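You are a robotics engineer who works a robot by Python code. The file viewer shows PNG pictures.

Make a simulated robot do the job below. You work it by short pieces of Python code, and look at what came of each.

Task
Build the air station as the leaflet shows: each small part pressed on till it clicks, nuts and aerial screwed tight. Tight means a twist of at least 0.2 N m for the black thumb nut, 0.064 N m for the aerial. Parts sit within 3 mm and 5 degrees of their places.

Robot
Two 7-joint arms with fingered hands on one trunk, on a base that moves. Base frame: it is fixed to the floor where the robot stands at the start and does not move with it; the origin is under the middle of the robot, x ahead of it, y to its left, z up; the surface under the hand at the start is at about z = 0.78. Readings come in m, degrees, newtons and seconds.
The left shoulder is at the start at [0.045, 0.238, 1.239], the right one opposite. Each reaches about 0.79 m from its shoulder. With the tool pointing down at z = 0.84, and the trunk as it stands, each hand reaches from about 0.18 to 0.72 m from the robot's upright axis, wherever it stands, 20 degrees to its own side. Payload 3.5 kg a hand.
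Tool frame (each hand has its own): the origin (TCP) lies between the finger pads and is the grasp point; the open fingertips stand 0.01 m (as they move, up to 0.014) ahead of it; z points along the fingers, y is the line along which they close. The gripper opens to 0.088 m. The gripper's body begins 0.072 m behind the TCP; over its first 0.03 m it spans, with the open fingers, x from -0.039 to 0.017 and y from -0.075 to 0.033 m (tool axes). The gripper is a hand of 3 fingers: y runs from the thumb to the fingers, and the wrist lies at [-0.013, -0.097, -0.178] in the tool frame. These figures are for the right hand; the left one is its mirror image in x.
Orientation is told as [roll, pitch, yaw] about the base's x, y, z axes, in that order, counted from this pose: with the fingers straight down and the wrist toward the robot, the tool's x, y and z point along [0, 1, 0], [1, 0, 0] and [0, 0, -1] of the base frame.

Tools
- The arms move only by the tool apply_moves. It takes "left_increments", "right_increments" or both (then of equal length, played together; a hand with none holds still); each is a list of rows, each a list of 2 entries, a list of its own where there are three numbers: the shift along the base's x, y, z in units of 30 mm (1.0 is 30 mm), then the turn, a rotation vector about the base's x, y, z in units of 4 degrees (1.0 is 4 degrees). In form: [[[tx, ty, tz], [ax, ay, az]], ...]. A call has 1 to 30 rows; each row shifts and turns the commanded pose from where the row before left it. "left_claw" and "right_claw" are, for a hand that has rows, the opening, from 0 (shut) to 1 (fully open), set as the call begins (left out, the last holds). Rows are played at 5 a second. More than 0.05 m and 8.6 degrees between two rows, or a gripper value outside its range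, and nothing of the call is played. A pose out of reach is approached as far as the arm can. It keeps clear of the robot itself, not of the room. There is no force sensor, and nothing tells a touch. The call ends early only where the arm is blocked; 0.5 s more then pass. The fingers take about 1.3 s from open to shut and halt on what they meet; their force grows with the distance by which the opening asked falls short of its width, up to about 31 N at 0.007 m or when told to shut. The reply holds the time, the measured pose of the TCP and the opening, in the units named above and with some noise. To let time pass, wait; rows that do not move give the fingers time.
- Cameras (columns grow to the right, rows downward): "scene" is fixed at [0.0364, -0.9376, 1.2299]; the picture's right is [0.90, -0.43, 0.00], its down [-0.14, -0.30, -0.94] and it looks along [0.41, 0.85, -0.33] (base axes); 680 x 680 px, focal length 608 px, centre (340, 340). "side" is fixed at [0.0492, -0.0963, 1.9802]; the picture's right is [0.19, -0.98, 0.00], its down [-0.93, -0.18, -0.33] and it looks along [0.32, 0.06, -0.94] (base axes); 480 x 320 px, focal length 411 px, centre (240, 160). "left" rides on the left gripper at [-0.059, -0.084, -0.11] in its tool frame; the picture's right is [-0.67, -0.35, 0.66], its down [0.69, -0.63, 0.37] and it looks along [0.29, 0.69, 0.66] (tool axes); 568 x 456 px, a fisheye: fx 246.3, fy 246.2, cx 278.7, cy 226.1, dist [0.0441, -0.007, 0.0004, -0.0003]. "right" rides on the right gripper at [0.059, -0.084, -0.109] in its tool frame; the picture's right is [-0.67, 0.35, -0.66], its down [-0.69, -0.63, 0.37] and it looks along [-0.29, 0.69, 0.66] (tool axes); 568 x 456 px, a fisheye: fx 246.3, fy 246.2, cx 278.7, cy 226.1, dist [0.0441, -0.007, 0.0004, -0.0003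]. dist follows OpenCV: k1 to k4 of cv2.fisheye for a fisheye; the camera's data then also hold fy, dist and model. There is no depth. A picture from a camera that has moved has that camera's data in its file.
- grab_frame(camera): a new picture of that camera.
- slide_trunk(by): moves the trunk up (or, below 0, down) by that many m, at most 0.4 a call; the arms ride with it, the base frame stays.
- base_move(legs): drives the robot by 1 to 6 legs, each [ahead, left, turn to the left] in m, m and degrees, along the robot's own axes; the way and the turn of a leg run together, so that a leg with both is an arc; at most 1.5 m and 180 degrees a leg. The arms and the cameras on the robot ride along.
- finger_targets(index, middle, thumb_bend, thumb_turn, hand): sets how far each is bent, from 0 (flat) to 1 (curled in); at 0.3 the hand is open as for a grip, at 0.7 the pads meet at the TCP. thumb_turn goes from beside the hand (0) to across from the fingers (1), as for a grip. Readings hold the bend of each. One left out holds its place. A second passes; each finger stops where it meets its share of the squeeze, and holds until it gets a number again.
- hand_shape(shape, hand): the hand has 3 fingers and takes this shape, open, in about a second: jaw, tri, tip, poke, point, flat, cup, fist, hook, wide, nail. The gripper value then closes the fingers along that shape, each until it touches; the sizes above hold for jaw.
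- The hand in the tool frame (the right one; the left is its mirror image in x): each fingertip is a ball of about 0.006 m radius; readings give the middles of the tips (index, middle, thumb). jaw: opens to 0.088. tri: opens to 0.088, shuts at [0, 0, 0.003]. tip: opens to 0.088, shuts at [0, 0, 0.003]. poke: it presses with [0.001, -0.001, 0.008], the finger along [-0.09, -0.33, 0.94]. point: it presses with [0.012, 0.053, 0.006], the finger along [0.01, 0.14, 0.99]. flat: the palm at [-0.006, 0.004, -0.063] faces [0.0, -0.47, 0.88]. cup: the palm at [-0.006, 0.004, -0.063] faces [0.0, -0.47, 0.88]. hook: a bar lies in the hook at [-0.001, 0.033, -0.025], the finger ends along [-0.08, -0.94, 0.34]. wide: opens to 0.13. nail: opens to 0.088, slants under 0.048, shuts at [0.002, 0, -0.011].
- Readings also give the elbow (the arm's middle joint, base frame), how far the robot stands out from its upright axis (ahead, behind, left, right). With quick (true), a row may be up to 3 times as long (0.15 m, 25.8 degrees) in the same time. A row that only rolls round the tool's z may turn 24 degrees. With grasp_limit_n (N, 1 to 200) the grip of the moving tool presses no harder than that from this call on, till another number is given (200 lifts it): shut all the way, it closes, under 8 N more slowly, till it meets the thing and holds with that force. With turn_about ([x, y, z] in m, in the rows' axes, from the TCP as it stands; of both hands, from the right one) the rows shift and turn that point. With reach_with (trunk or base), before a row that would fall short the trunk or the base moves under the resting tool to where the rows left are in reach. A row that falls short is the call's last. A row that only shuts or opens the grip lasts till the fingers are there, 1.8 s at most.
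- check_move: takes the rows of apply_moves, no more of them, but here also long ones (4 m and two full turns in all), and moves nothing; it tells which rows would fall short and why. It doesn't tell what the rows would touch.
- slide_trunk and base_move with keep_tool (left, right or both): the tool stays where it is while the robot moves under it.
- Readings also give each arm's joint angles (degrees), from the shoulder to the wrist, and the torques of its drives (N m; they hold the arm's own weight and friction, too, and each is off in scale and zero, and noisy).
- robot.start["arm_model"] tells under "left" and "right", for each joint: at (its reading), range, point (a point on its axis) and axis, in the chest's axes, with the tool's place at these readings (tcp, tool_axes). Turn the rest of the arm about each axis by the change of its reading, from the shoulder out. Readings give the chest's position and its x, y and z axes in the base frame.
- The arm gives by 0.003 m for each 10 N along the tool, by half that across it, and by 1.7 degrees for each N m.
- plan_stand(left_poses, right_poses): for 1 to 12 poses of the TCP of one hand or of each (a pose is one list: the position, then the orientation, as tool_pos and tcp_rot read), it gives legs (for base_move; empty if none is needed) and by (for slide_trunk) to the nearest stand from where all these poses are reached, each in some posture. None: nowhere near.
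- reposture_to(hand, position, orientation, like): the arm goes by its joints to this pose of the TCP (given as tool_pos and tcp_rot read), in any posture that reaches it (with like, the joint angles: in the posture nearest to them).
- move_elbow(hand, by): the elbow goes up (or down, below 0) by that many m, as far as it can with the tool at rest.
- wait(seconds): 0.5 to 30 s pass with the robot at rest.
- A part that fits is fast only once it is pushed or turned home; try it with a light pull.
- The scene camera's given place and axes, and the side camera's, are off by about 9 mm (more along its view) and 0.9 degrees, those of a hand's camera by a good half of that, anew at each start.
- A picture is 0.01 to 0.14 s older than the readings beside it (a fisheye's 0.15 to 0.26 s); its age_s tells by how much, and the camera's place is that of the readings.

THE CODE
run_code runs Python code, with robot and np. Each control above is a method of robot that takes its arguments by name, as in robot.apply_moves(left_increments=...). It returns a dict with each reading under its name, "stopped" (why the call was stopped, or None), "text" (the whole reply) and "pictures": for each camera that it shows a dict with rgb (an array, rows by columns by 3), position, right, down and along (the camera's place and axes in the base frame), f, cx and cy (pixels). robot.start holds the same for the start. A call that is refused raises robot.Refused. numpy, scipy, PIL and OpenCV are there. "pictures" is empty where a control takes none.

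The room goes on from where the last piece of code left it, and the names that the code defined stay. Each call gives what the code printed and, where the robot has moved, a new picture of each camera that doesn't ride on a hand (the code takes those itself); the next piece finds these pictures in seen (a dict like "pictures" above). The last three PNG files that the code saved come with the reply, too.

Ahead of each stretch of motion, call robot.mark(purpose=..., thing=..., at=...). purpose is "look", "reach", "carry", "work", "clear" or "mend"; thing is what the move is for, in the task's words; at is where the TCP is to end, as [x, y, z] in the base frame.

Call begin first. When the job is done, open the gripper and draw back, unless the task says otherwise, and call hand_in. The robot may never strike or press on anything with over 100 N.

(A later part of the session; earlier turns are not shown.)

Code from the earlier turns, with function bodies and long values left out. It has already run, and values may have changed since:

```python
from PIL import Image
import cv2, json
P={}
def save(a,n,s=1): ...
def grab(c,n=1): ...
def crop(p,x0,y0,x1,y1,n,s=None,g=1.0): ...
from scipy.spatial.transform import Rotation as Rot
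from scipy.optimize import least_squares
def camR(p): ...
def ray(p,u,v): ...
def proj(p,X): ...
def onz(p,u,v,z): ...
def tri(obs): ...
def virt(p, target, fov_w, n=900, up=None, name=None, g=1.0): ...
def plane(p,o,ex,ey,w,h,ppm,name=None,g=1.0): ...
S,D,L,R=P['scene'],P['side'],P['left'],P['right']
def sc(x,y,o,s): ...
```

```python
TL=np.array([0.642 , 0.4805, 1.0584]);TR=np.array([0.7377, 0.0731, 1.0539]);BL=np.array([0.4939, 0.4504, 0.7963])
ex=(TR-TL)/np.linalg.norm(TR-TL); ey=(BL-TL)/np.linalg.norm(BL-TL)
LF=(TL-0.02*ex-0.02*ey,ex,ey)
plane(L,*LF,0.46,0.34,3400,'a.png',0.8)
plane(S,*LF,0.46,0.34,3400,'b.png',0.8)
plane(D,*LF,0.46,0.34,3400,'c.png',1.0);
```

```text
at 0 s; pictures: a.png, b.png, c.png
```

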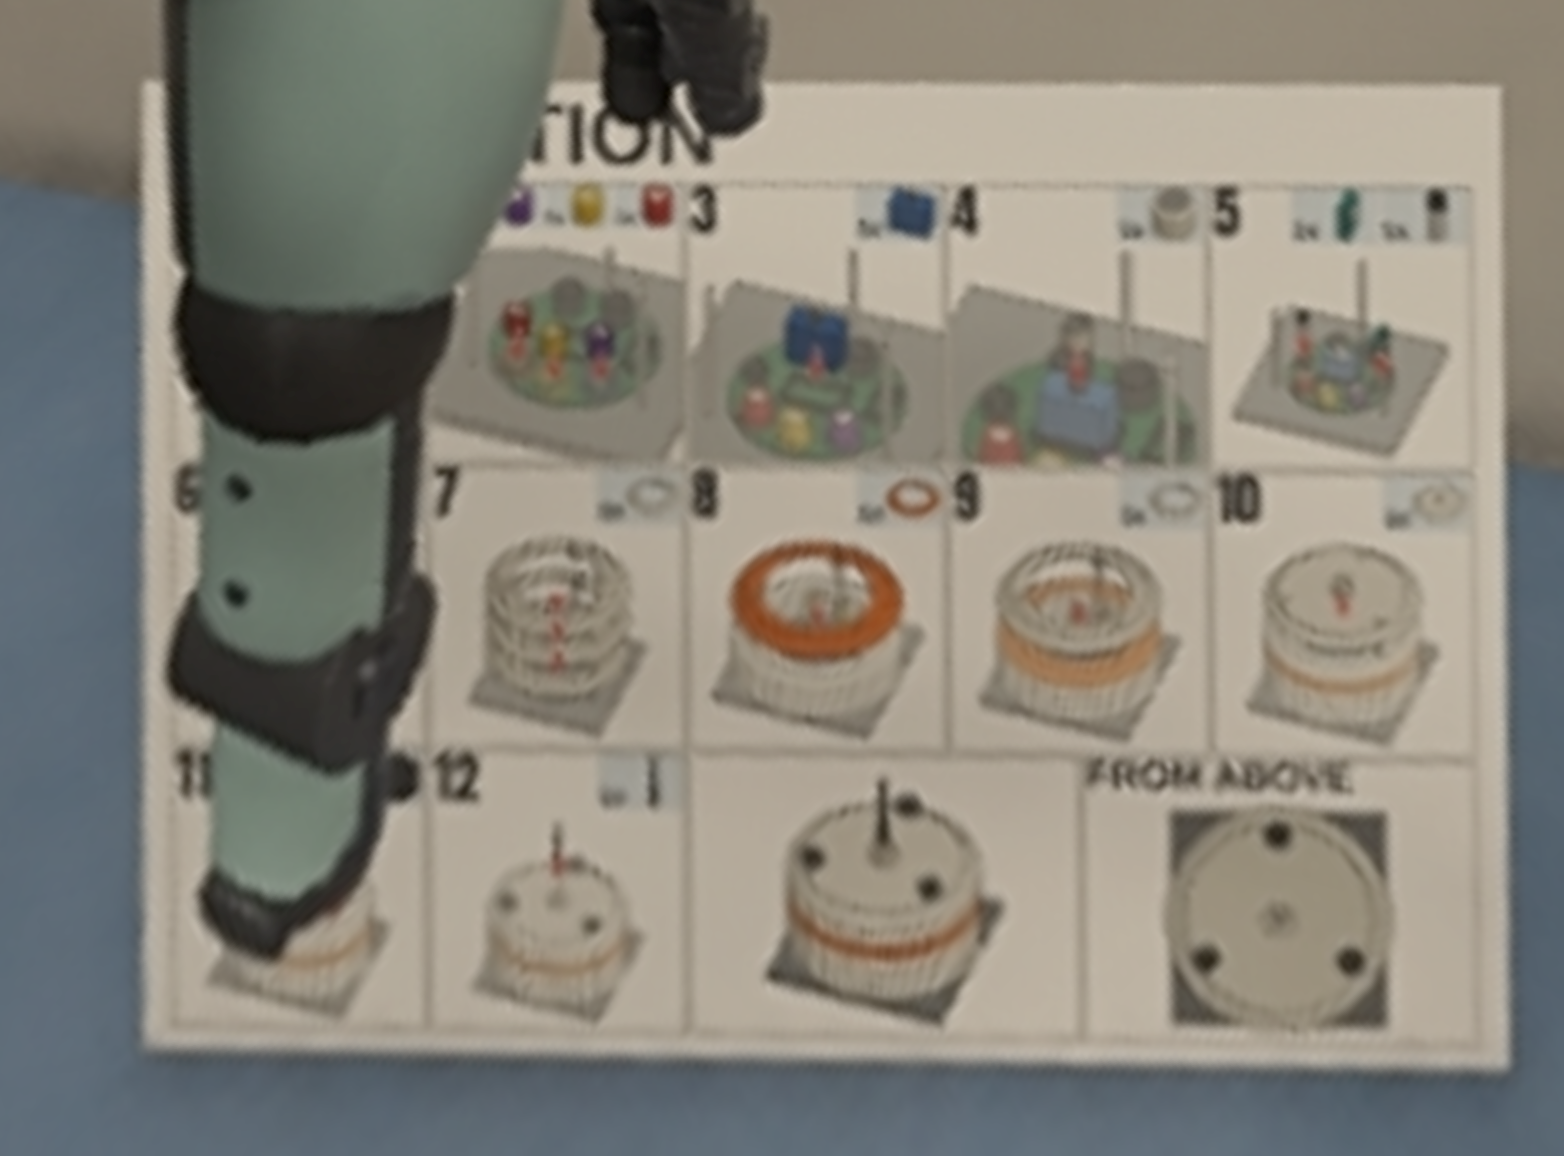

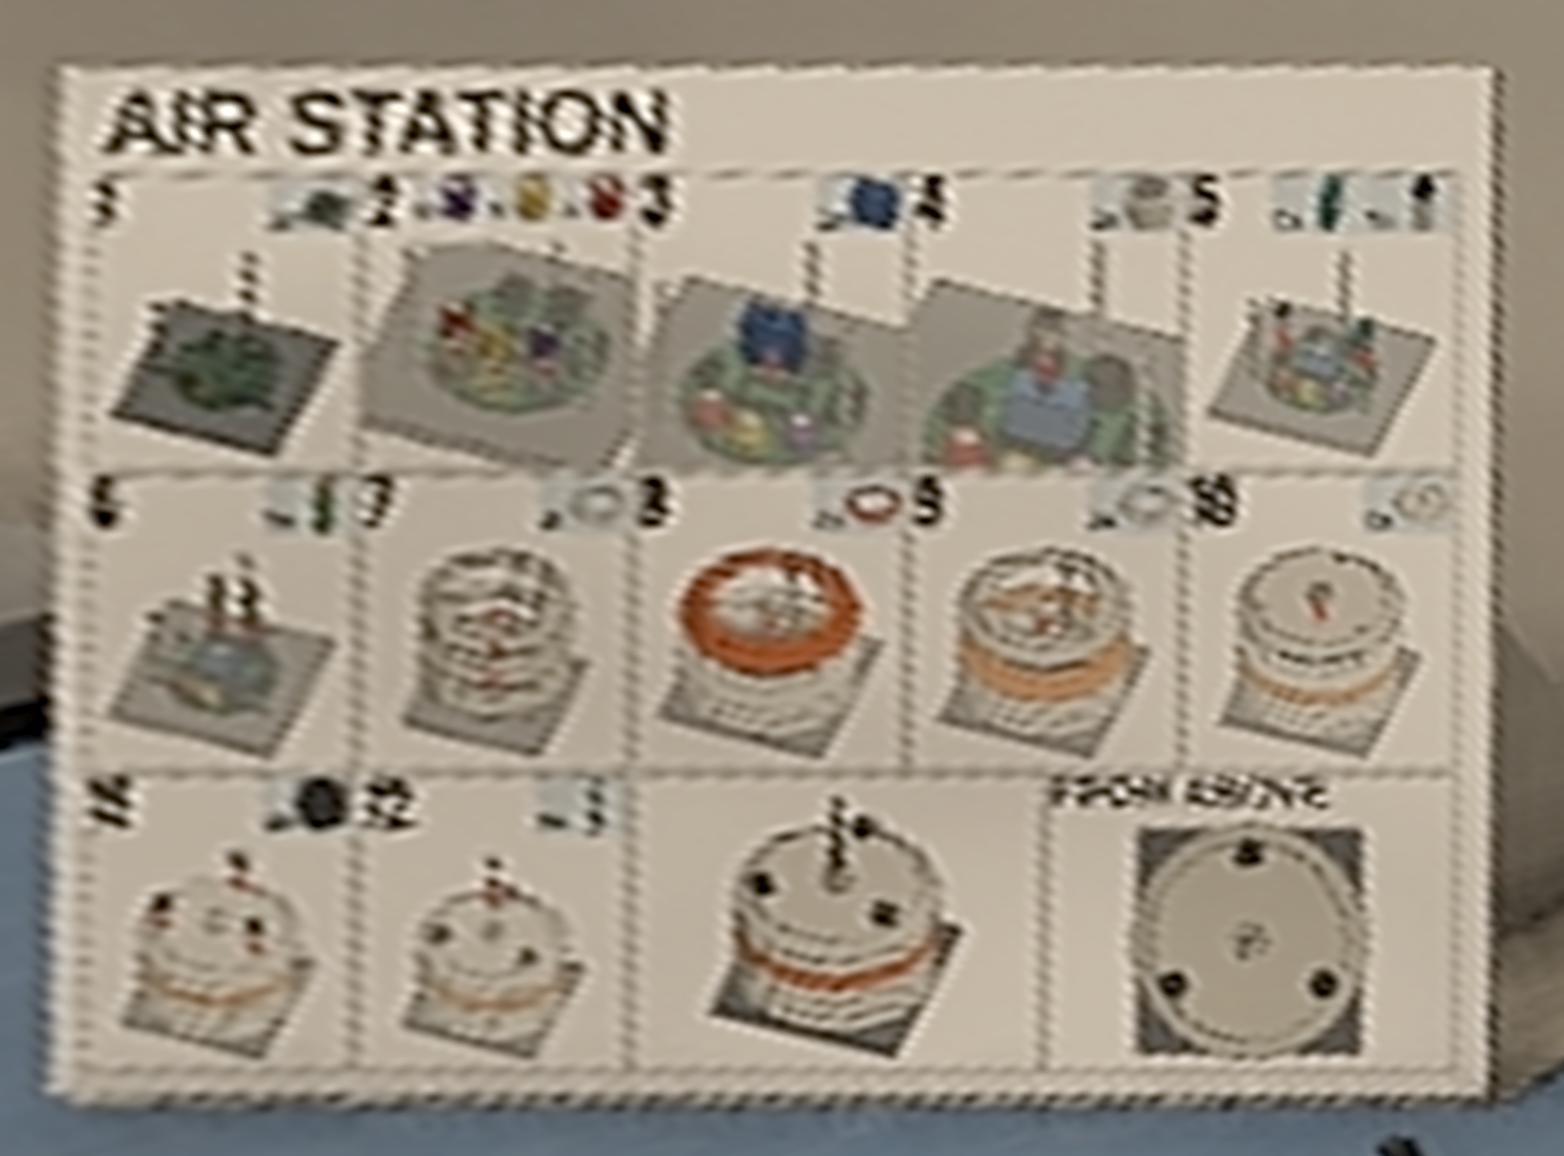

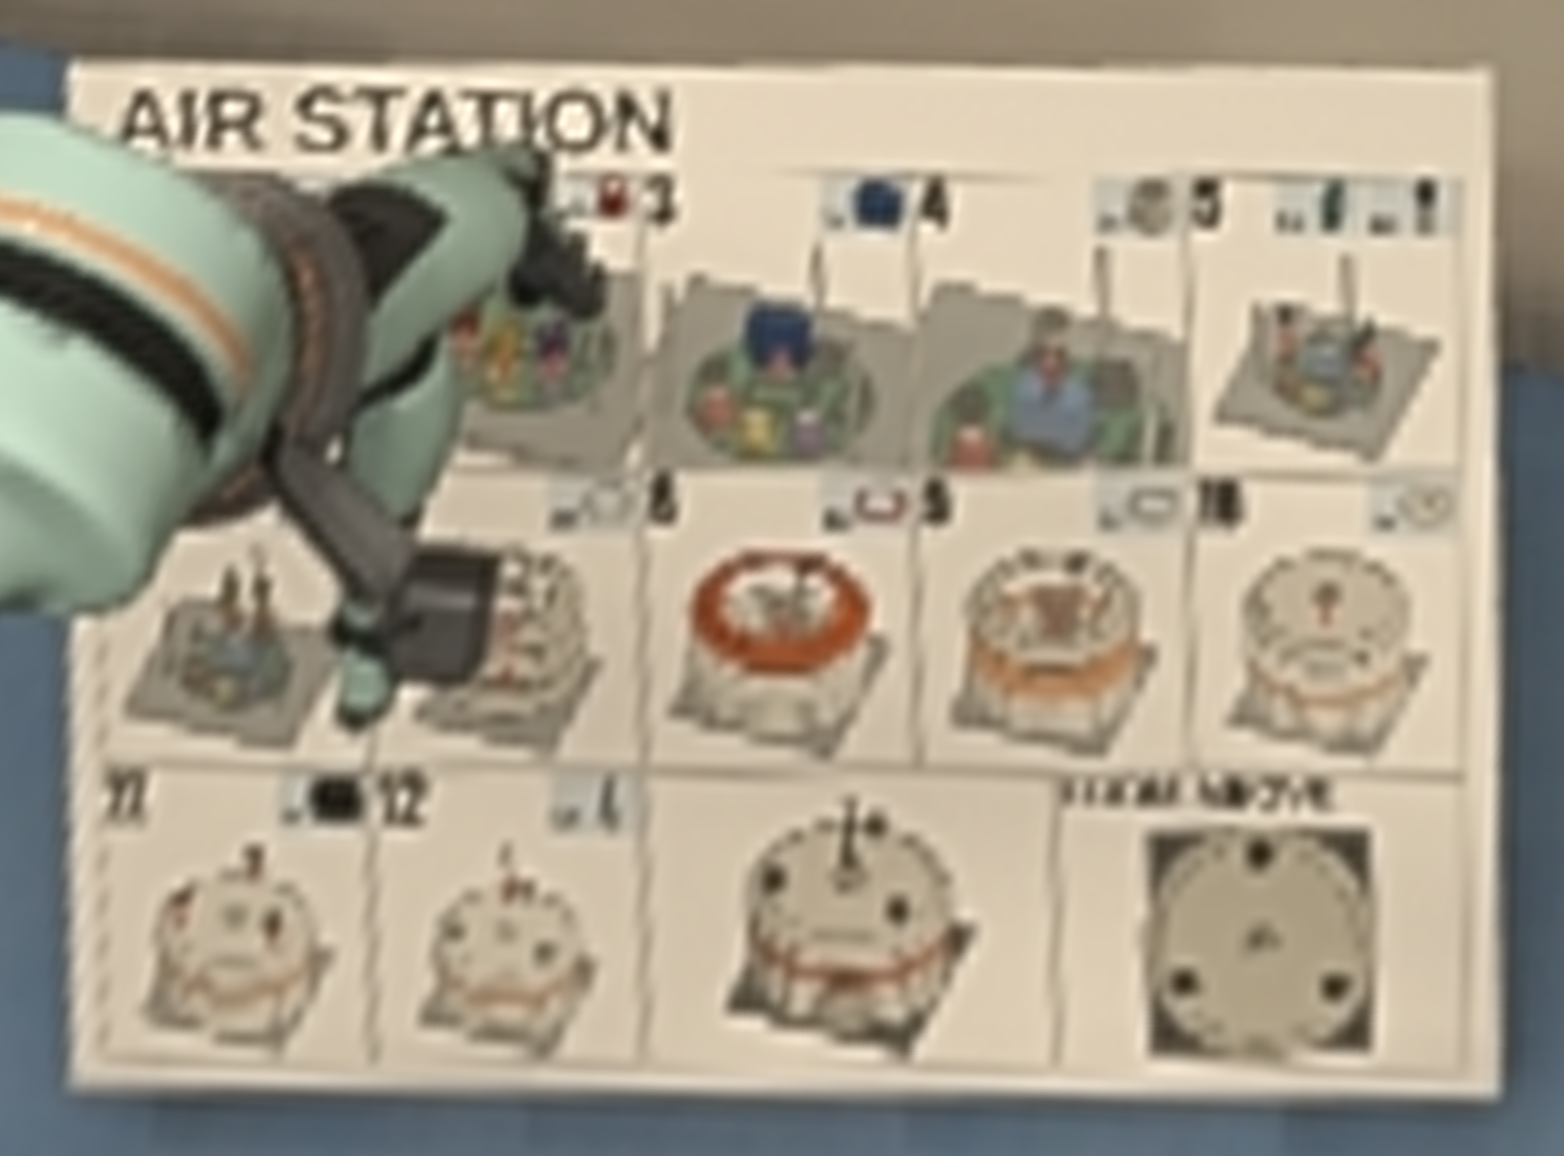

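```python
r=robot.grab_frame(camera='side'); print(r.keys()); print(r['text'][:1500])
rs=[robot.grab_frame(camera='right') for i in range(10)]
print(np.std([q['pictures']['right']['position'] for q in rs],0),np.std([q['pictures']['right']['along'] for q in rs],0))
if 'right_tool_pos' in r:
    for k in ['right_tool_pos','right_tcp_rot','robot x, y, heading','right_joint torques','right_joint angles','right_gripper_width','right_fingertips']:
        print(k,np.mean([q[k] for q in rs],0),np.std([q[k] for q in rs],0))
OBS=[]  # (picture key, point name, u, v, sigma)
PIC={'S0':dict(S,cam='scene'),'D0':dict(D,cam='side'),'L0':dict(L,cam='left'),'R0':dict(R,cam='right')}
def add(k,o,s,d,sig=0.5):
    for n,(x,y) in d.items(): OBS.append((k,n,*sc(x,y,o,s),sig))
add('S0',(140,250),5,dict(rodA=(155,80),rodB=(219,145),rodC=(445,92),rodB0=(238,415),rodC0=(458,341),pl2=(112,462),pl1=(568,403),oh1=(636,471),oh2=(523,592),oh3=(300,502),rh1=(813,791),rh2=(761,1005),rh3=(397,877),stud=(657,820),bat1=(922,519),bat2=(984,568),probe=(1052,688),aer=(1130,568),nut1=(1255,630)))
add('S0',(230,330),4,dict(wh3=(910,165),wh1=(1178,118),wh2=(1250,251),nut2=(811,470),nut3=(742,606),dust=(498,598),red=(161,629),yel=(339,790),pur=(1434,444),cap=(1308,539)))
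add('D0',(30,10),4,dict(rodC=(233,505),rodA=(81,647),rodB=(273,680),rodC0=(285,565),rodB0=(325,728),pl0=(168,519),pl1=(418,563),pl2=(345,812),oh1=(560,597),oh2=(676,726),oh3=(493,764),rh1=(951,734),rh2=(1099,850),rh3=(924,917),stud=(994,827),bat1=(855,594),bat2=(924,606),probe=(988,630),aer=(1068,612),nut1=(914,480),wh1=(1148,287),wh2=(1290,392),wh3=(1123,442),nut2=(1217,628),nut3=(1293,731),dust=(1297,843),red=(1190,950),yel=(1329,950),pur=(1356,399),cap=(1374,498)))
add('R0',(0,0),2,dict(wh3=(312,287),wh1=(385,246),wh2=(417,332),nut1=(202,250),nut2=(291,429),nut3=(294,515),dust=(245,580),red=(134,610),yel=(229,666),pur=(446,377),cap=(423,426),rh1=(93,375),rh2=(119,506),stud=(63,439),bat1=(108,249),bat2=(133,281),probe=(158,329),aer=(194,325)))
add('L0',(0,0),2,dict(wh1=(948,160),wh3=(1050,205),nut1=(1003,351),oh1=(937,642),oh2=(1087,626),oh3=(1007,778),bat1=(1097,418)))
add('L0',(320,345),8,dict(rodC=(220,505),rodC0=(447,386),rodB0=(937,663),pl0=(95,483),pl1=(748,95)))
CAL={c:np.zeros(6) for c in ['scene','side','left','right']}
def fix(p,cal=None,cam=None):
    c=CAL[cam or p['cam']] if cal is None else cal
    M=camR(p); q=dict(p); q['position']=p['position']+M@c[:3]; M2=M@Rot.from_rotvec(c[3:]).as_matrix()
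    q['right'],q['down'],q['along']=M2.T; return q
PT={}
def BA(extra=None,verbose=True):
    names=sorted({o[1] for o in OBS}); names=[n for n in names if sum(o[1]==n for o in OBS)>=2]
    obs=[o for o in OBS if o[1] in names]
    for n in names:
        if n not in PT: PT[n]=tri([(fix(PIC[o[0]]),o[2],o[3]) for o in obs if o[1]==n])[0]
    cams=list(CAL); keys=sorted({o[0] for o in obs})
    x0=np.concatenate([CAL[c] for c in cams]+[PT[n] for n in names])
    G={k:[o for o in obs if o[0]==k] for k in keys}
    IDX={k:[names.index(o[1]) for o in G[k]] for k in keys}; UV={k:np.array([o[2:4] for o in G[k]]) for k in keys}; SG={k:np.array([o[4] for o in G[k]])[:,None] for k in keys}
    def res(x):
        cal={c:x[6*i:6*i+6] for i,c in enumerate(cams)}; X=x[24:].reshape(-1,3); out=[]
        for k in keys:
            out.append(((proj(fix(PIC[k],cal[PIC[k]['cam']]),X[IDX[k]])-UV[k])/SG[k]).ravel())
        for c in cams:
            s=1 if c in('scene','side') else 0.55
            out.append(cal[c]/(s*np.array([.005,.005,.008,.009,.009,.009])))
        if extra: out.append(extra(cal,dict(zip(names,X))))
        return np.concatenate(out)
    sol=least_squares(res,x0,loss='soft_l1',f_scale=2,x_scale=0.001)
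    x=sol.x
    for i,c in enumerate(cams): CAL[c]=x[6*i:6*i+6]
    for n,X in zip(names,x[24:].reshape(-1,3)): PT[n]=X
    if verbose:
        for c in cams: print(c,CAL[c][:3]*1000,np.degrees(CAL[c][3:]))
        for k in keys:
            e=proj(fix(PIC[k]),np.array([PT[o[1]] for o in G[k]]))-UV[k]
            print(k,'rms',np.sqrt((e**2).mean()).round(2),[(o[1],ee.round(1).tolist()) for o,ee in zip(G[k],e) if np.abs(ee).max()>0.9])
BA()
for n in PT: print(n,PT[n])
```

```text
dict_keys(['stopped', 'text', 'taken', 'pictures'])
taken
[0. 0. 0.] [0. 0. 0.]
scene [ 2.9766  3.5974 10.855 ] [-0.475   0.5997 -0.5534]
side [ 2.7876 -2.6818 11.3769] [ 0.1807  0.2398 -0.0991]
left [-2.502   1.1991 -1.2581] [-0.1511 -0.147  -0.2659]
right [ 0.993   2.4778 -3.7527] [-0.5802 -0.0017  0.1607]
D0 rms 0.24 [('rodC', [-1.1, -0.2])]
L0 rms 0.18 []
R0 rms 0.22 []
S0 rms 0.16 []
aer [ 0.4534 -0.1875  0.8825]
bat1 [ 0.453  -0.0382  0.8462]
bat2 [ 0.4528 -0.0885  0.8459]
cap [ 0.6262 -0.4167  0.7903]
dust [ 0.3375 -0.3769  0.8218]
nut1 [ 0.5741 -0.0624  0.7914]
nut2 [ 0.4975 -0.3086  0.7913]
nut3 [ 0.4275 -0.373   0.7922]
oh1 [0.426  0.184  0.7933]
oh2 [0.3437 0.0755 0.7943]
oh3 [0.2911 0.2011 0.7945]
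pl0 [0.4345 0.5017 0.7846]
pl1 [0.4358 0.3013 0.7847]
pl2 [0.2367 0.3003 0.7865]
probe [ 0.4518 -0.1388  0.8227]
pur [ 0.7066 -0.395   0.7968]
red [ 0.2523 -0.3164  0.7984]
rh1 [ 0.3756 -0.1243  0.7957]
rh2 [ 0.3104 -0.2434  0.7969]
rh3 [ 0.2402 -0.1278  0.7964]
rodA [0.2961 0.4671 0.9083]
rodB [0.2967 0.3323 0.9088]
rodB0 [0.2961 0.3311 0.7888]
rodC [0.4143 0.402  0.9064]
rodC0 [0.4142 0.3998 0.7876]
stud [ 0.3089 -0.166   0.8182]
wh1 [ 0.742  -0.2139  0.8516]
wh2 [ 0.6721 -0.3302  0.8525]
wh3 [ 0.6063 -0.2113  0.8527]
yel [ 0.2701 -0.4124  0.7988]
at 0 s; pictures: none, as the robot has not moved
```

```python
def top(p,c,w,z,name=None,n=1000,g=0.7,grid=0.01):
    ppm=n/w; o=np.array([c[0]+w/2,c[1]+w/2,z])
    im=plane(p,o,[0,-1,0],[-1,0,0],w,w,ppm,None,g).copy()
    if grid:
        for x in np.arange(np.ceil((c[0]-w/2)/grid)*grid,c[0]+w/2,grid):
            v=int(round((o[0]-x)*ppm)); cv2.putText(im,'%.0f'%(x*1000),(2,v+4),0,0.45,(255,255,0),1)
            for y in np.arange(np.ceil((c[1]-w/2)/grid)*grid,c[1]+w/2,grid):
                u=int(round((o[1]-y)*ppm)); cv2.drawMarker(im,(u,v),(0,255,255),cv2.MARKER_CROSS,5,1)
        for y in np.arange(np.ceil((c[1]-w/2)/grid)*grid,c[1]+w/2,grid):
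            u=int(round((o[1]-y)*ppm)); cv2.putText(im,'%.0f'%(y*1000),(u-15,12),0,0.45,(255,255,0),1)
    if name: save(im,name)
    return im
def side(p,c,w,name=None,n=600,g=0.8,grid=0.005):
    # vertical plane through c, facing the camera
    c=np.array(c,float); a=c-p['position']; a[2]=0; a/=np.linalg.norm(a); ex=np.cross(a,[0,0,1.]); ppm=n/w
    o=c-ex*w/2+np.array([0,0,w/2])
    im=plane(p,o,ex,[0,0,-1],w,w,ppm,None,g).copy()
    if grid:
        for z in np.arange(np.ceil((c[2]-w/2)/grid)*grid,c[2]+w/2,grid):
            v=int(round((o[2]-z)*ppm)); cv2.putText(im,'%.0f'%(z*1000),(2,v+4),0,0.4,(255,255,0),1)
            for s in np.arange(-np.floor(w/2/grid)*grid,w/2,grid):
                cv2.drawMarker(im,(int(round((s+w/2)*ppm)),v),(0,255,255) if abs(s)>1e-6 else (255,0,255),cv2.MARKER_CROSS,3,1)
    if name: save(im,name)
    return im
def tile(ims,cols,name):
    h=max(i.shape[0] for i in ims); w=max(i.shape[1] for i in ims); rows=-(-len(ims)//cols)
    A=np.zeros((rows*h,cols*w,3),np.uint8)
    for k,i in enumerate(ims): A[k//cols*h:k//cols*h+i.shape[0],k%cols*w:k%cols*w+i.shape[1]]=i
    save(A,name)
Sf,Df,Lf,Rf=[fix(PIC[k]) for k in ['S0','D0','L0','R0']]
tile([top(Lf,[0.335,0.4],0.15,0.795,n=800),top(Df,[0.335,0.4],0.15,0.795,n=800)],2,'a.png')
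tile([side(Sf,PT[k]-[0,0,0.008],0.06,n=400) for k in ['red','yel','pur','cap','nut2','nut3']]+[side(Sf,PT['dust']-[0,0,0.02],0.06,n=400),side(Sf,PT['probe']-[0,0,0.02],0.06,n=400),side(Sf,PT['bat2']-[0,0,0.02],0.06,n=400),side(Sf,PT['stud']-[0,0,0.01],0.06,n=400),side(Sf,PT['aer']-[0,0,0.05],0.12,n=400),side(Sf,[0.64,-0.11,0.8],0.06,n=400)],4,'b.png')
side(Sf,[0.335,0.4,0.83],0.2,'c.png',n=1200,grid=0.01);
```

```text
at 0 s; pictures: a.png, b.png, c.png
```

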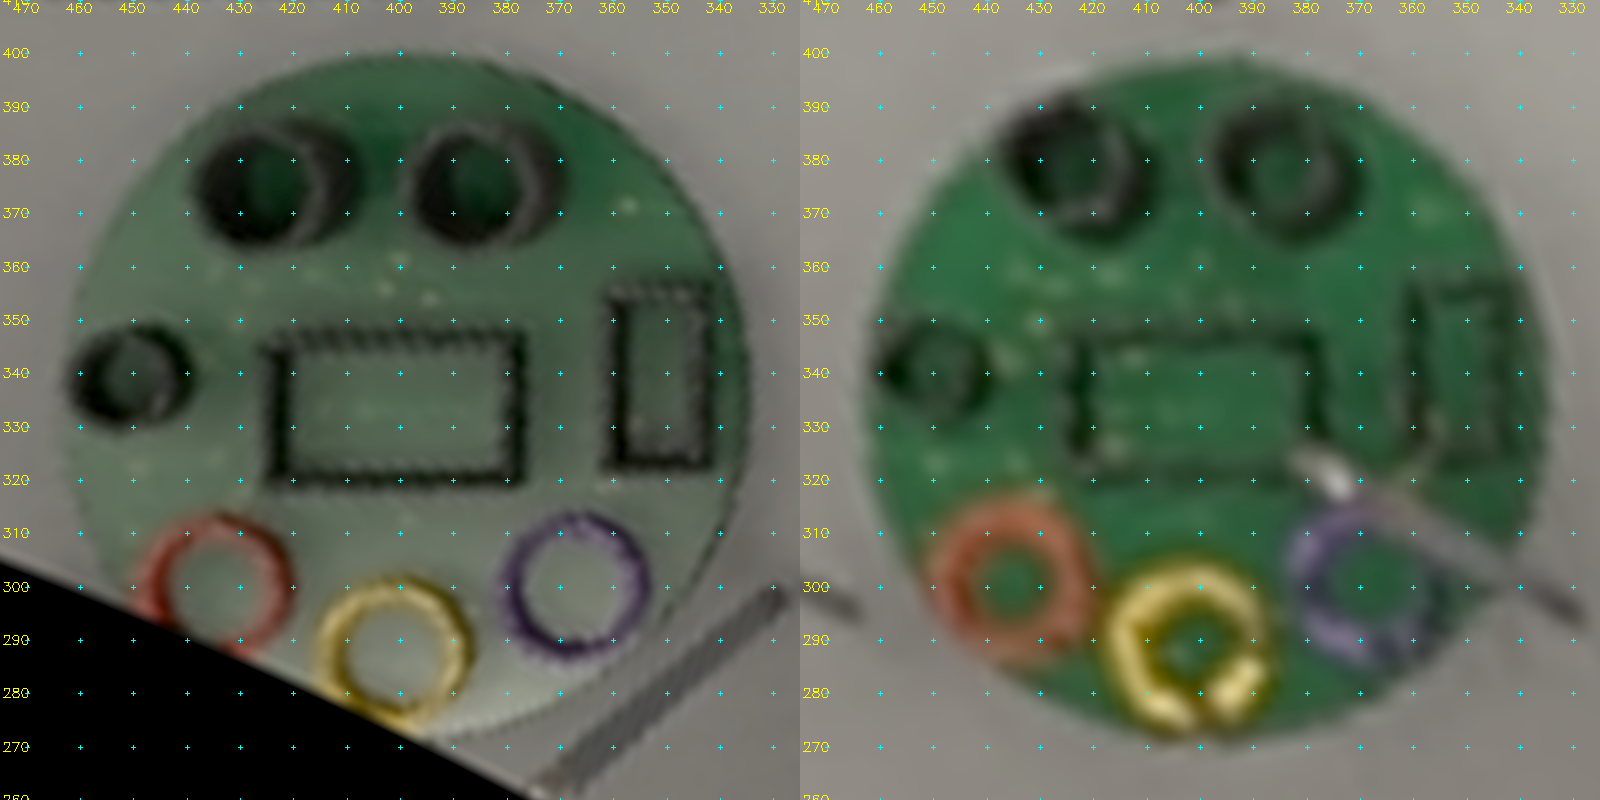

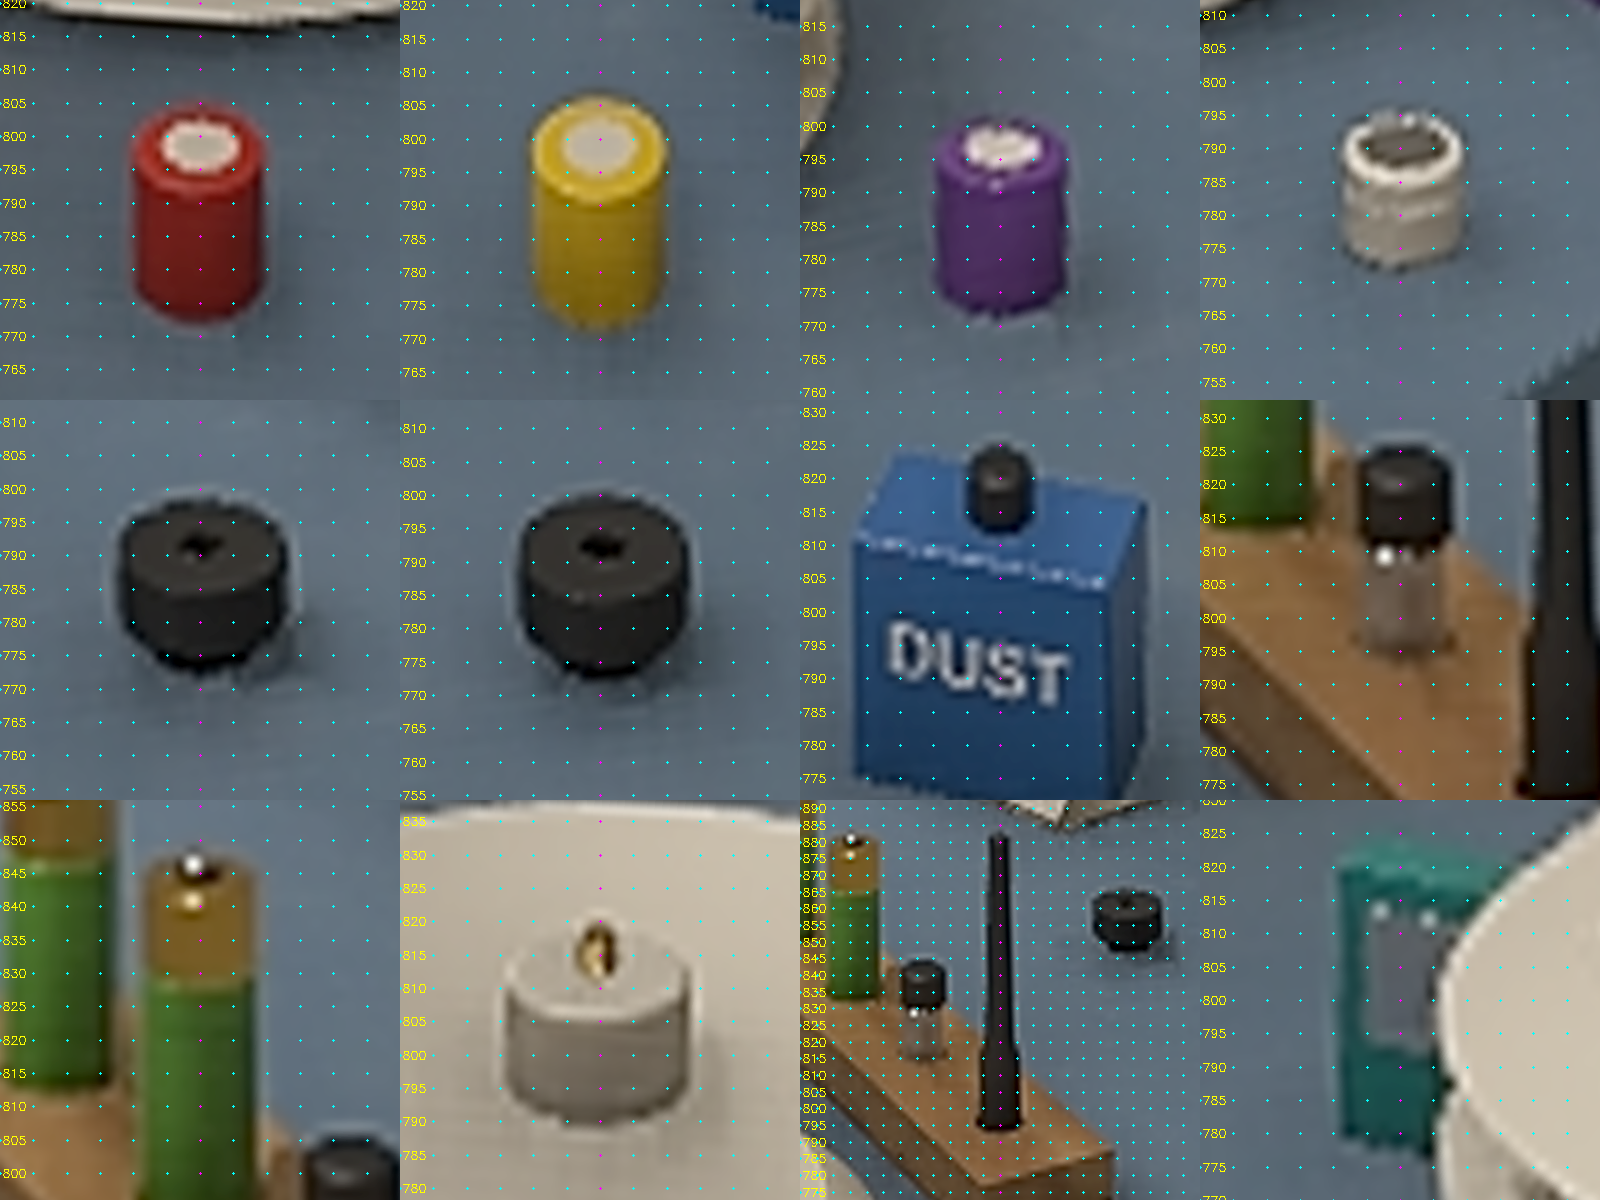

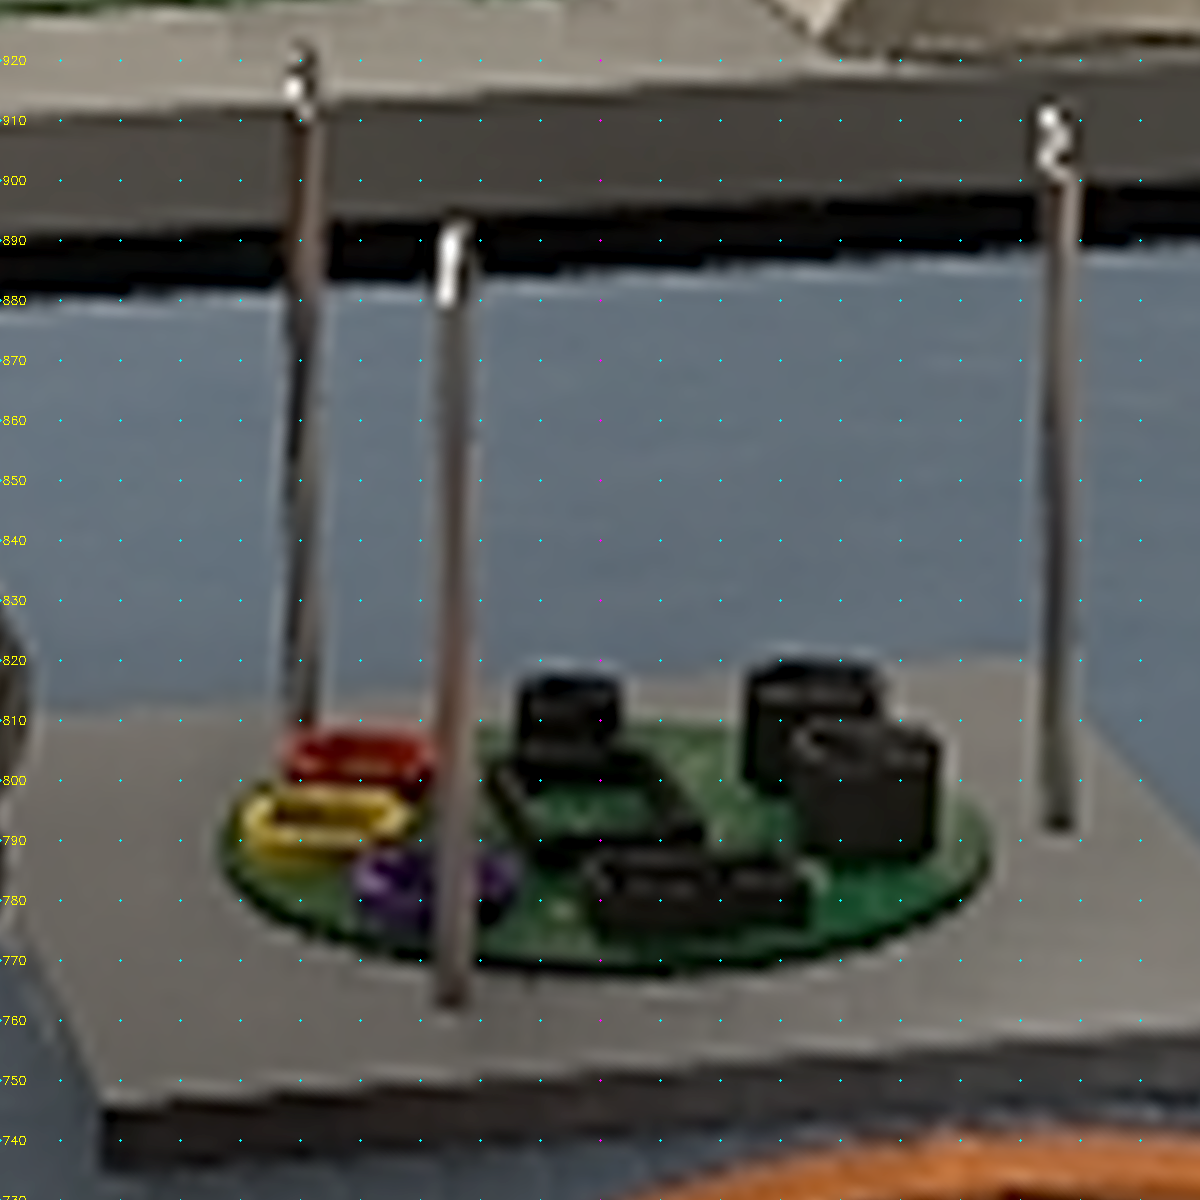

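```python
R0m=np.array([[0,1,0],[1,0,0],[0,0,-1.]]).T
def Rt(rpy): return Rot.from_euler('xyz',rpy,degrees=True).as_matrix()@R0m
st=robot.start
def toolplane(p,pos,Rm,name=None,xo=0,w=0.34,n=1200,g=0.6,y0=-0.22,z0=-0.3):
    ppm=n/w; o=pos+Rm@np.array([xo,y0,z0])
    im=plane(p,o,Rm[:,1],Rm[:,2],w,w,ppm,None,g).copy()
    for i in range(int(w/0.02)+1):
        cv2.putText(im,'%.0f'%((y0+i*.02)*1000),(int(i*.02*ppm)-15,12),0,0.45,(255,255,0),1)
        cv2.putText(im,'%.0f'%((z0+i*.02)*1000),(2,int(i*.02*ppm)+4),0,0.45,(255,255,0),1)
        for j in range(int(w/0.02)+1): cv2.drawMarker(im,(int(i*.02*ppm),int(j*.02*ppm)),(0,255,255),cv2.MARKER_CROSS,5,1)
    if name: save(im,name)
    return im
toolplane(Sf,np.array(st['right_tool_pos']),Rt(st['right_tcp_rot']),'a.png',w=0.28,y0=-0.18,z0=-0.24)
top(Df,[0.4,0.0],1.4,0.778,'b.png',n=1400,g=0.7,grid=0.05)
for h,p in [('right',Sf),('right',Df),('left',Sf),('left',Df),('right',Rf),('left',Lf)]:
    T=np.array(st[h+'_tool_pos'])+np.array(st[h+'_fingertips'])@Rt(st[h+'_tcp_rot']).T
    print(h,p['cam'],proj(p,T).round(1).tolist())
crop(Rf,200,160,400,370,'c.png',6,g=0.6)
```

```text
right scene [[431.5, 178.4], [440.7, 179.3], [341.1, 179.9]]
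right side [[427.2, 168.4], [434.3, 169.4], [428.5, 215.9]]
left scene [[308.4, 152.5], [306.5, 153.2], [261.0, 152.4]]
left side [[130.2, 51.0], [125.0, 50.0], [115.7, 87.7]]
right right [[287.8, 212.3], [300.5, 224.7], [234.3, 334.8]]
left left [[268.8, 214.6], [258.6, 226.6], [323.2, 339.5]]
c.png origin 200 160 scale 6
at 0 s; pictures: a.png, b.png, c.png
```

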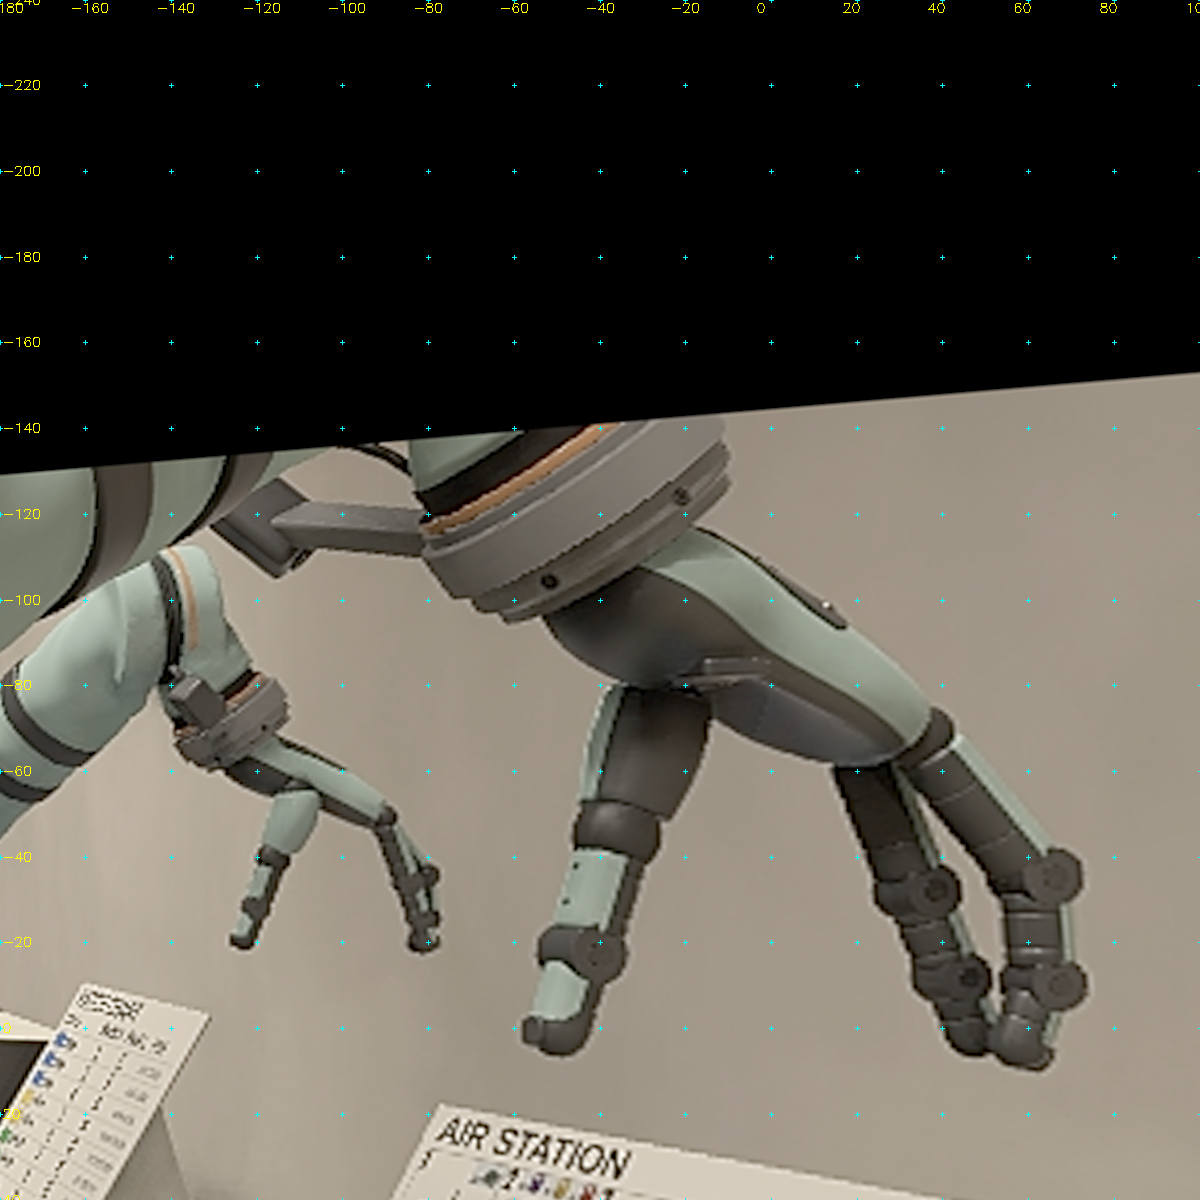

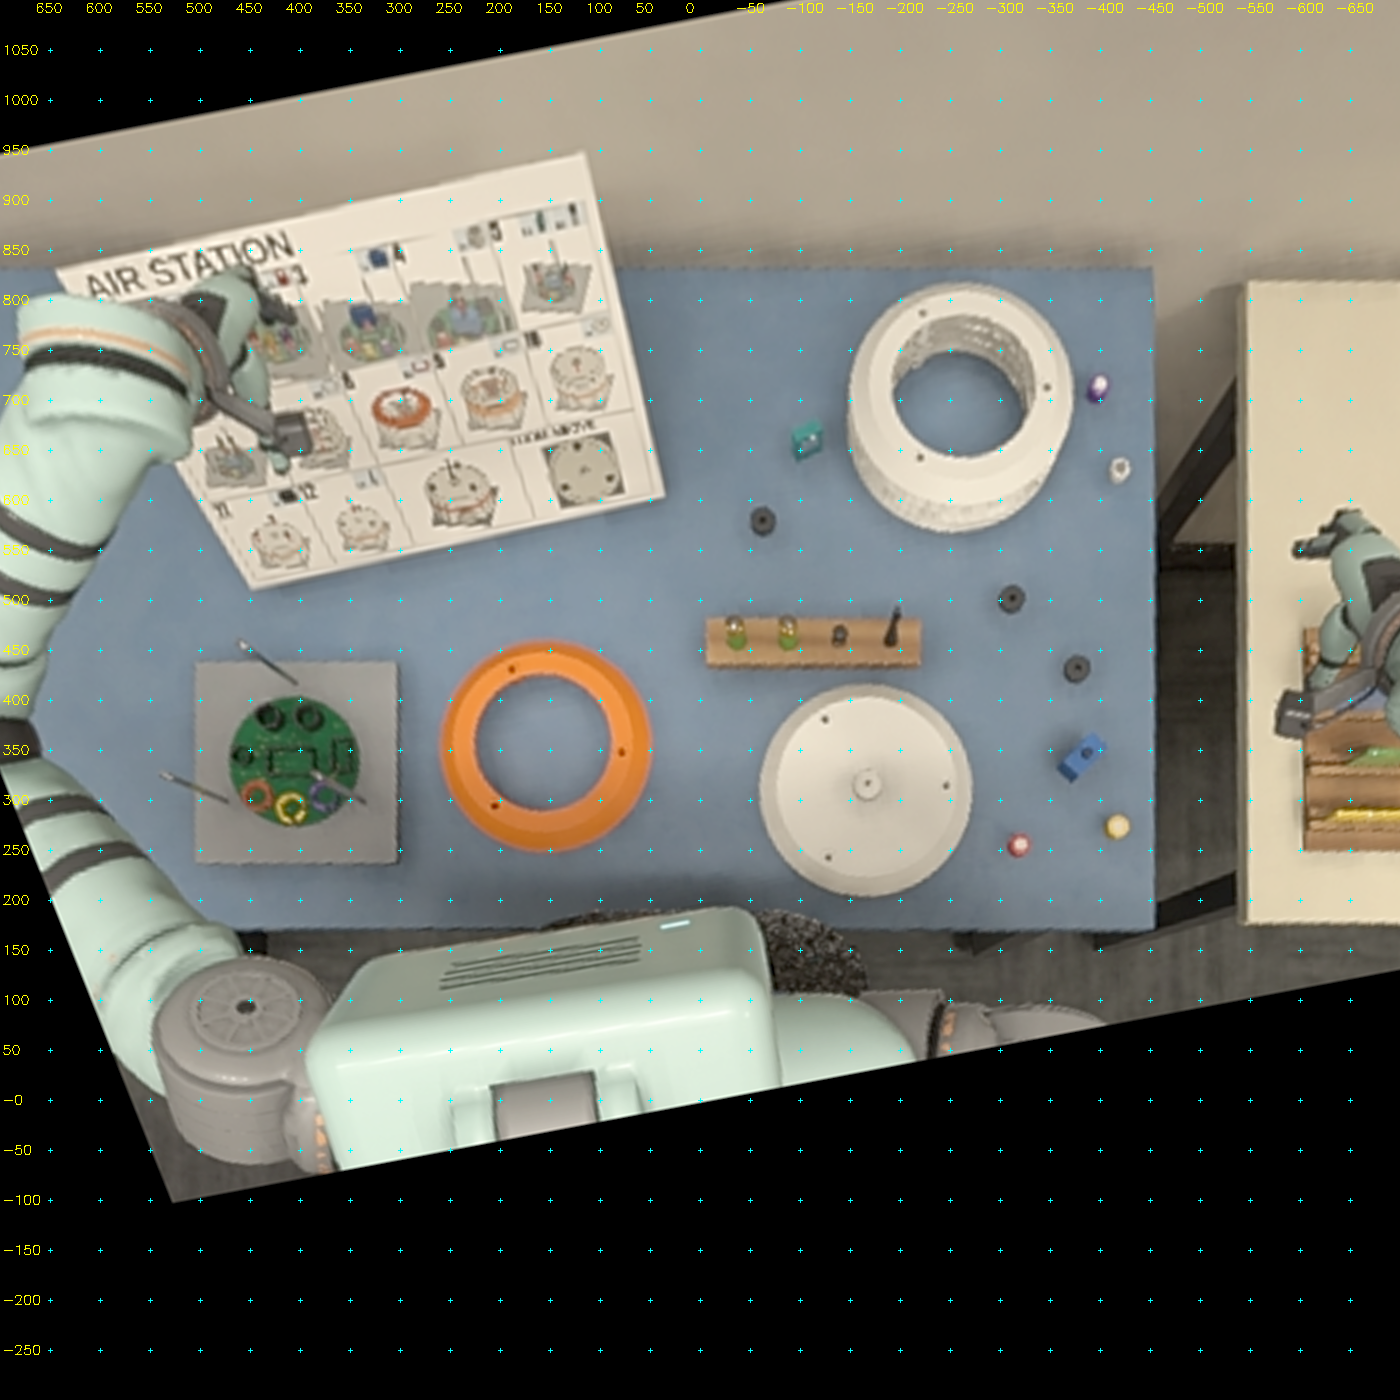

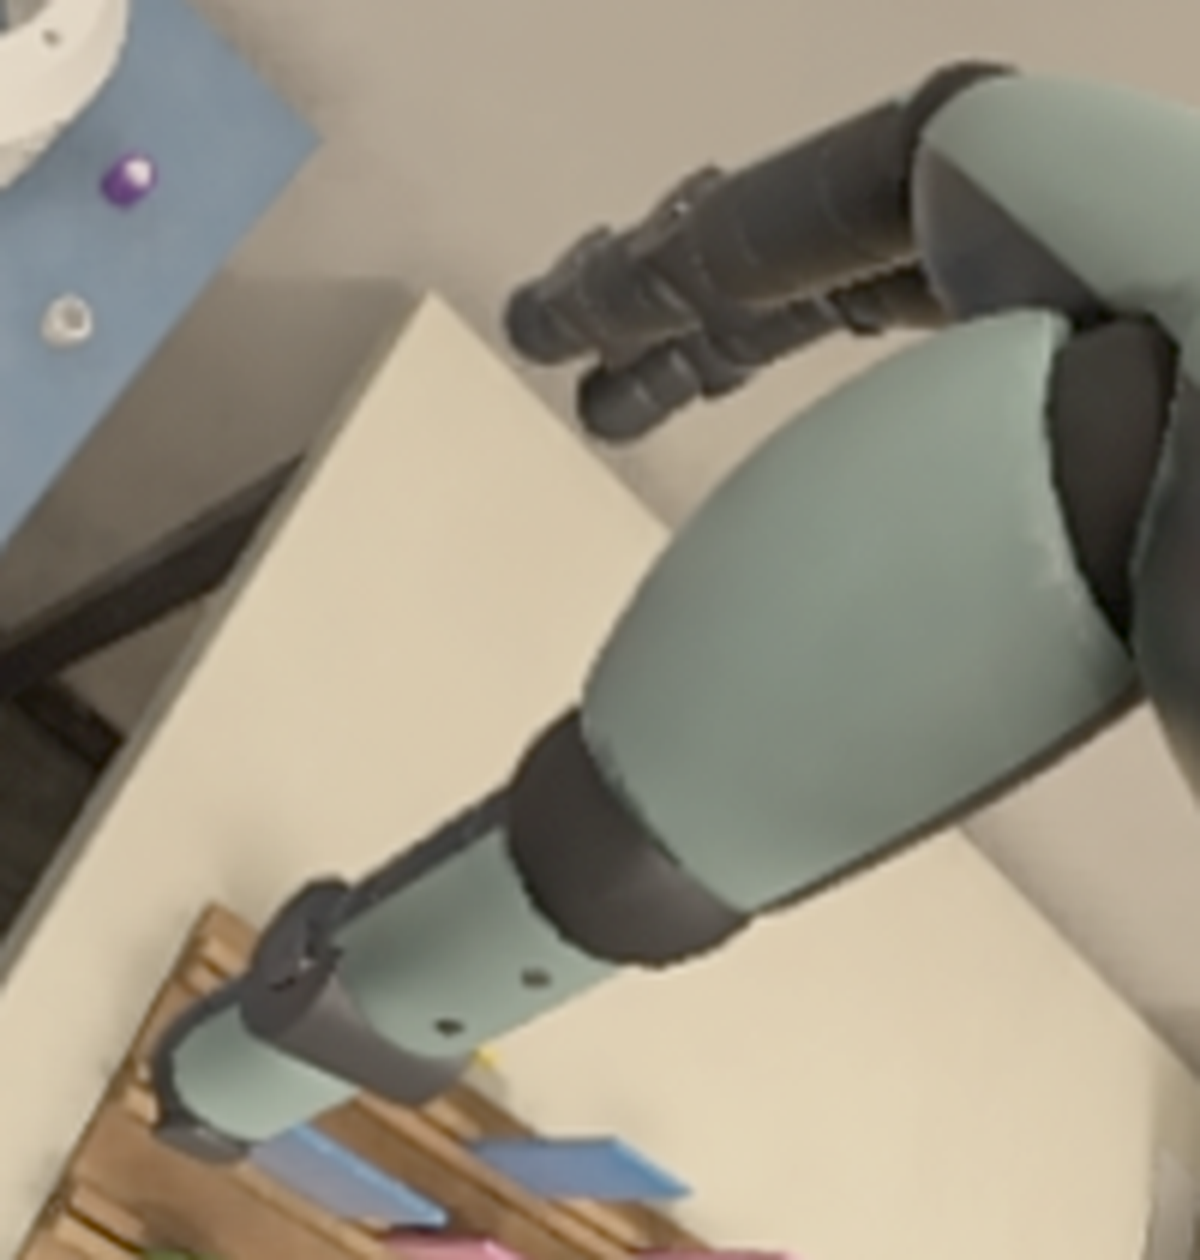

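```python
def ps(poses,h='right'):
    try:
        r=robot.plan_stand(**{h+'_poses':[[float(v) for v in p] for p in poses]}); return r['text']
    except Exception as e: return 'ERR '+str(e)
print('pur',ps([[0.707,-0.395,0.79,0,0,0]]))
print('pur-20',ps([[0.707,-0.395,0.79,0,0,-20]]))
print('cap',ps([[0.626,-0.417,0.79,0,0,0]]))
print('place',ps([[0.3,0.367,0.805,0,0,0]]))
print('place45',ps([[0.3,0.367,0.805,0,0,45]]))
print('places',ps([[0.3,0.367,0.805,0,0,0],[0.2885,0.4,0.805,0,0,0],[0.3,0.4335,0.805,0,0,0],[0.34,0.45,0.82,0,0,45],[0.3755,0.381,0.84,0,0,90]]))
print('all',ps([[0.707,-0.395,0.79,0,0,-20],[0.3,0.367,0.805,0,0,0]]))
print('all2',ps([[0.27,-0.412,0.79,0,0,0],[0.3,0.4335,0.805,0,0,0],[0.3375,-0.377,0.8,0,0,45]]))
# column outline
for u,v in [(155,330),(160,420),(172,560),(185,675)]:
    d=ray(Sf,u,v); p=Sf['position']; t=-(p[:2]@d[:2])/(d[:2]@d[:2]); print((p+t*d),np.linalg.norm((p+t*d)[:2]))
crop(Sf,0,230,300,680,'a.png',3,g=0.5)
```

```text
pur legs: [[0.075, 0.0, 0.0]]
by: -0.2
pur-20 legs: [[0.075, 0.0, 0.0]]
by: -0.2
cap legs: []
by: -0.2
place legs: [[0.0, 0.225, 0.0]]
by: -0.1
place45 legs: [[0.0, 0.15, 0.0]]
by: -0.1
places legs: [[-0.075, 0.225, 0.0]]
by: -0.2
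all legs: [[0.0, -0.075, 0.0], [0.0, 0.0, 60.0]]
by: -0.2
all2 legs: [[0.0, 0.15, 0.0], [0.0, 0.0, 30.0]]
by: -0.2
[ 0.1765 -0.026   0.9228] 0.17838491795998168
[ 0.1712 -0.0242  0.771 ] 0.17294233592628225
[ 0.1686 -0.0233  0.498 ] 0.17019998971732092
[ 0.1715 -0.0243  0.2311] 0.17319682071902445
a.png origin 0 230 scale 3
at 0 s; pictures: scene, side, a.png
```

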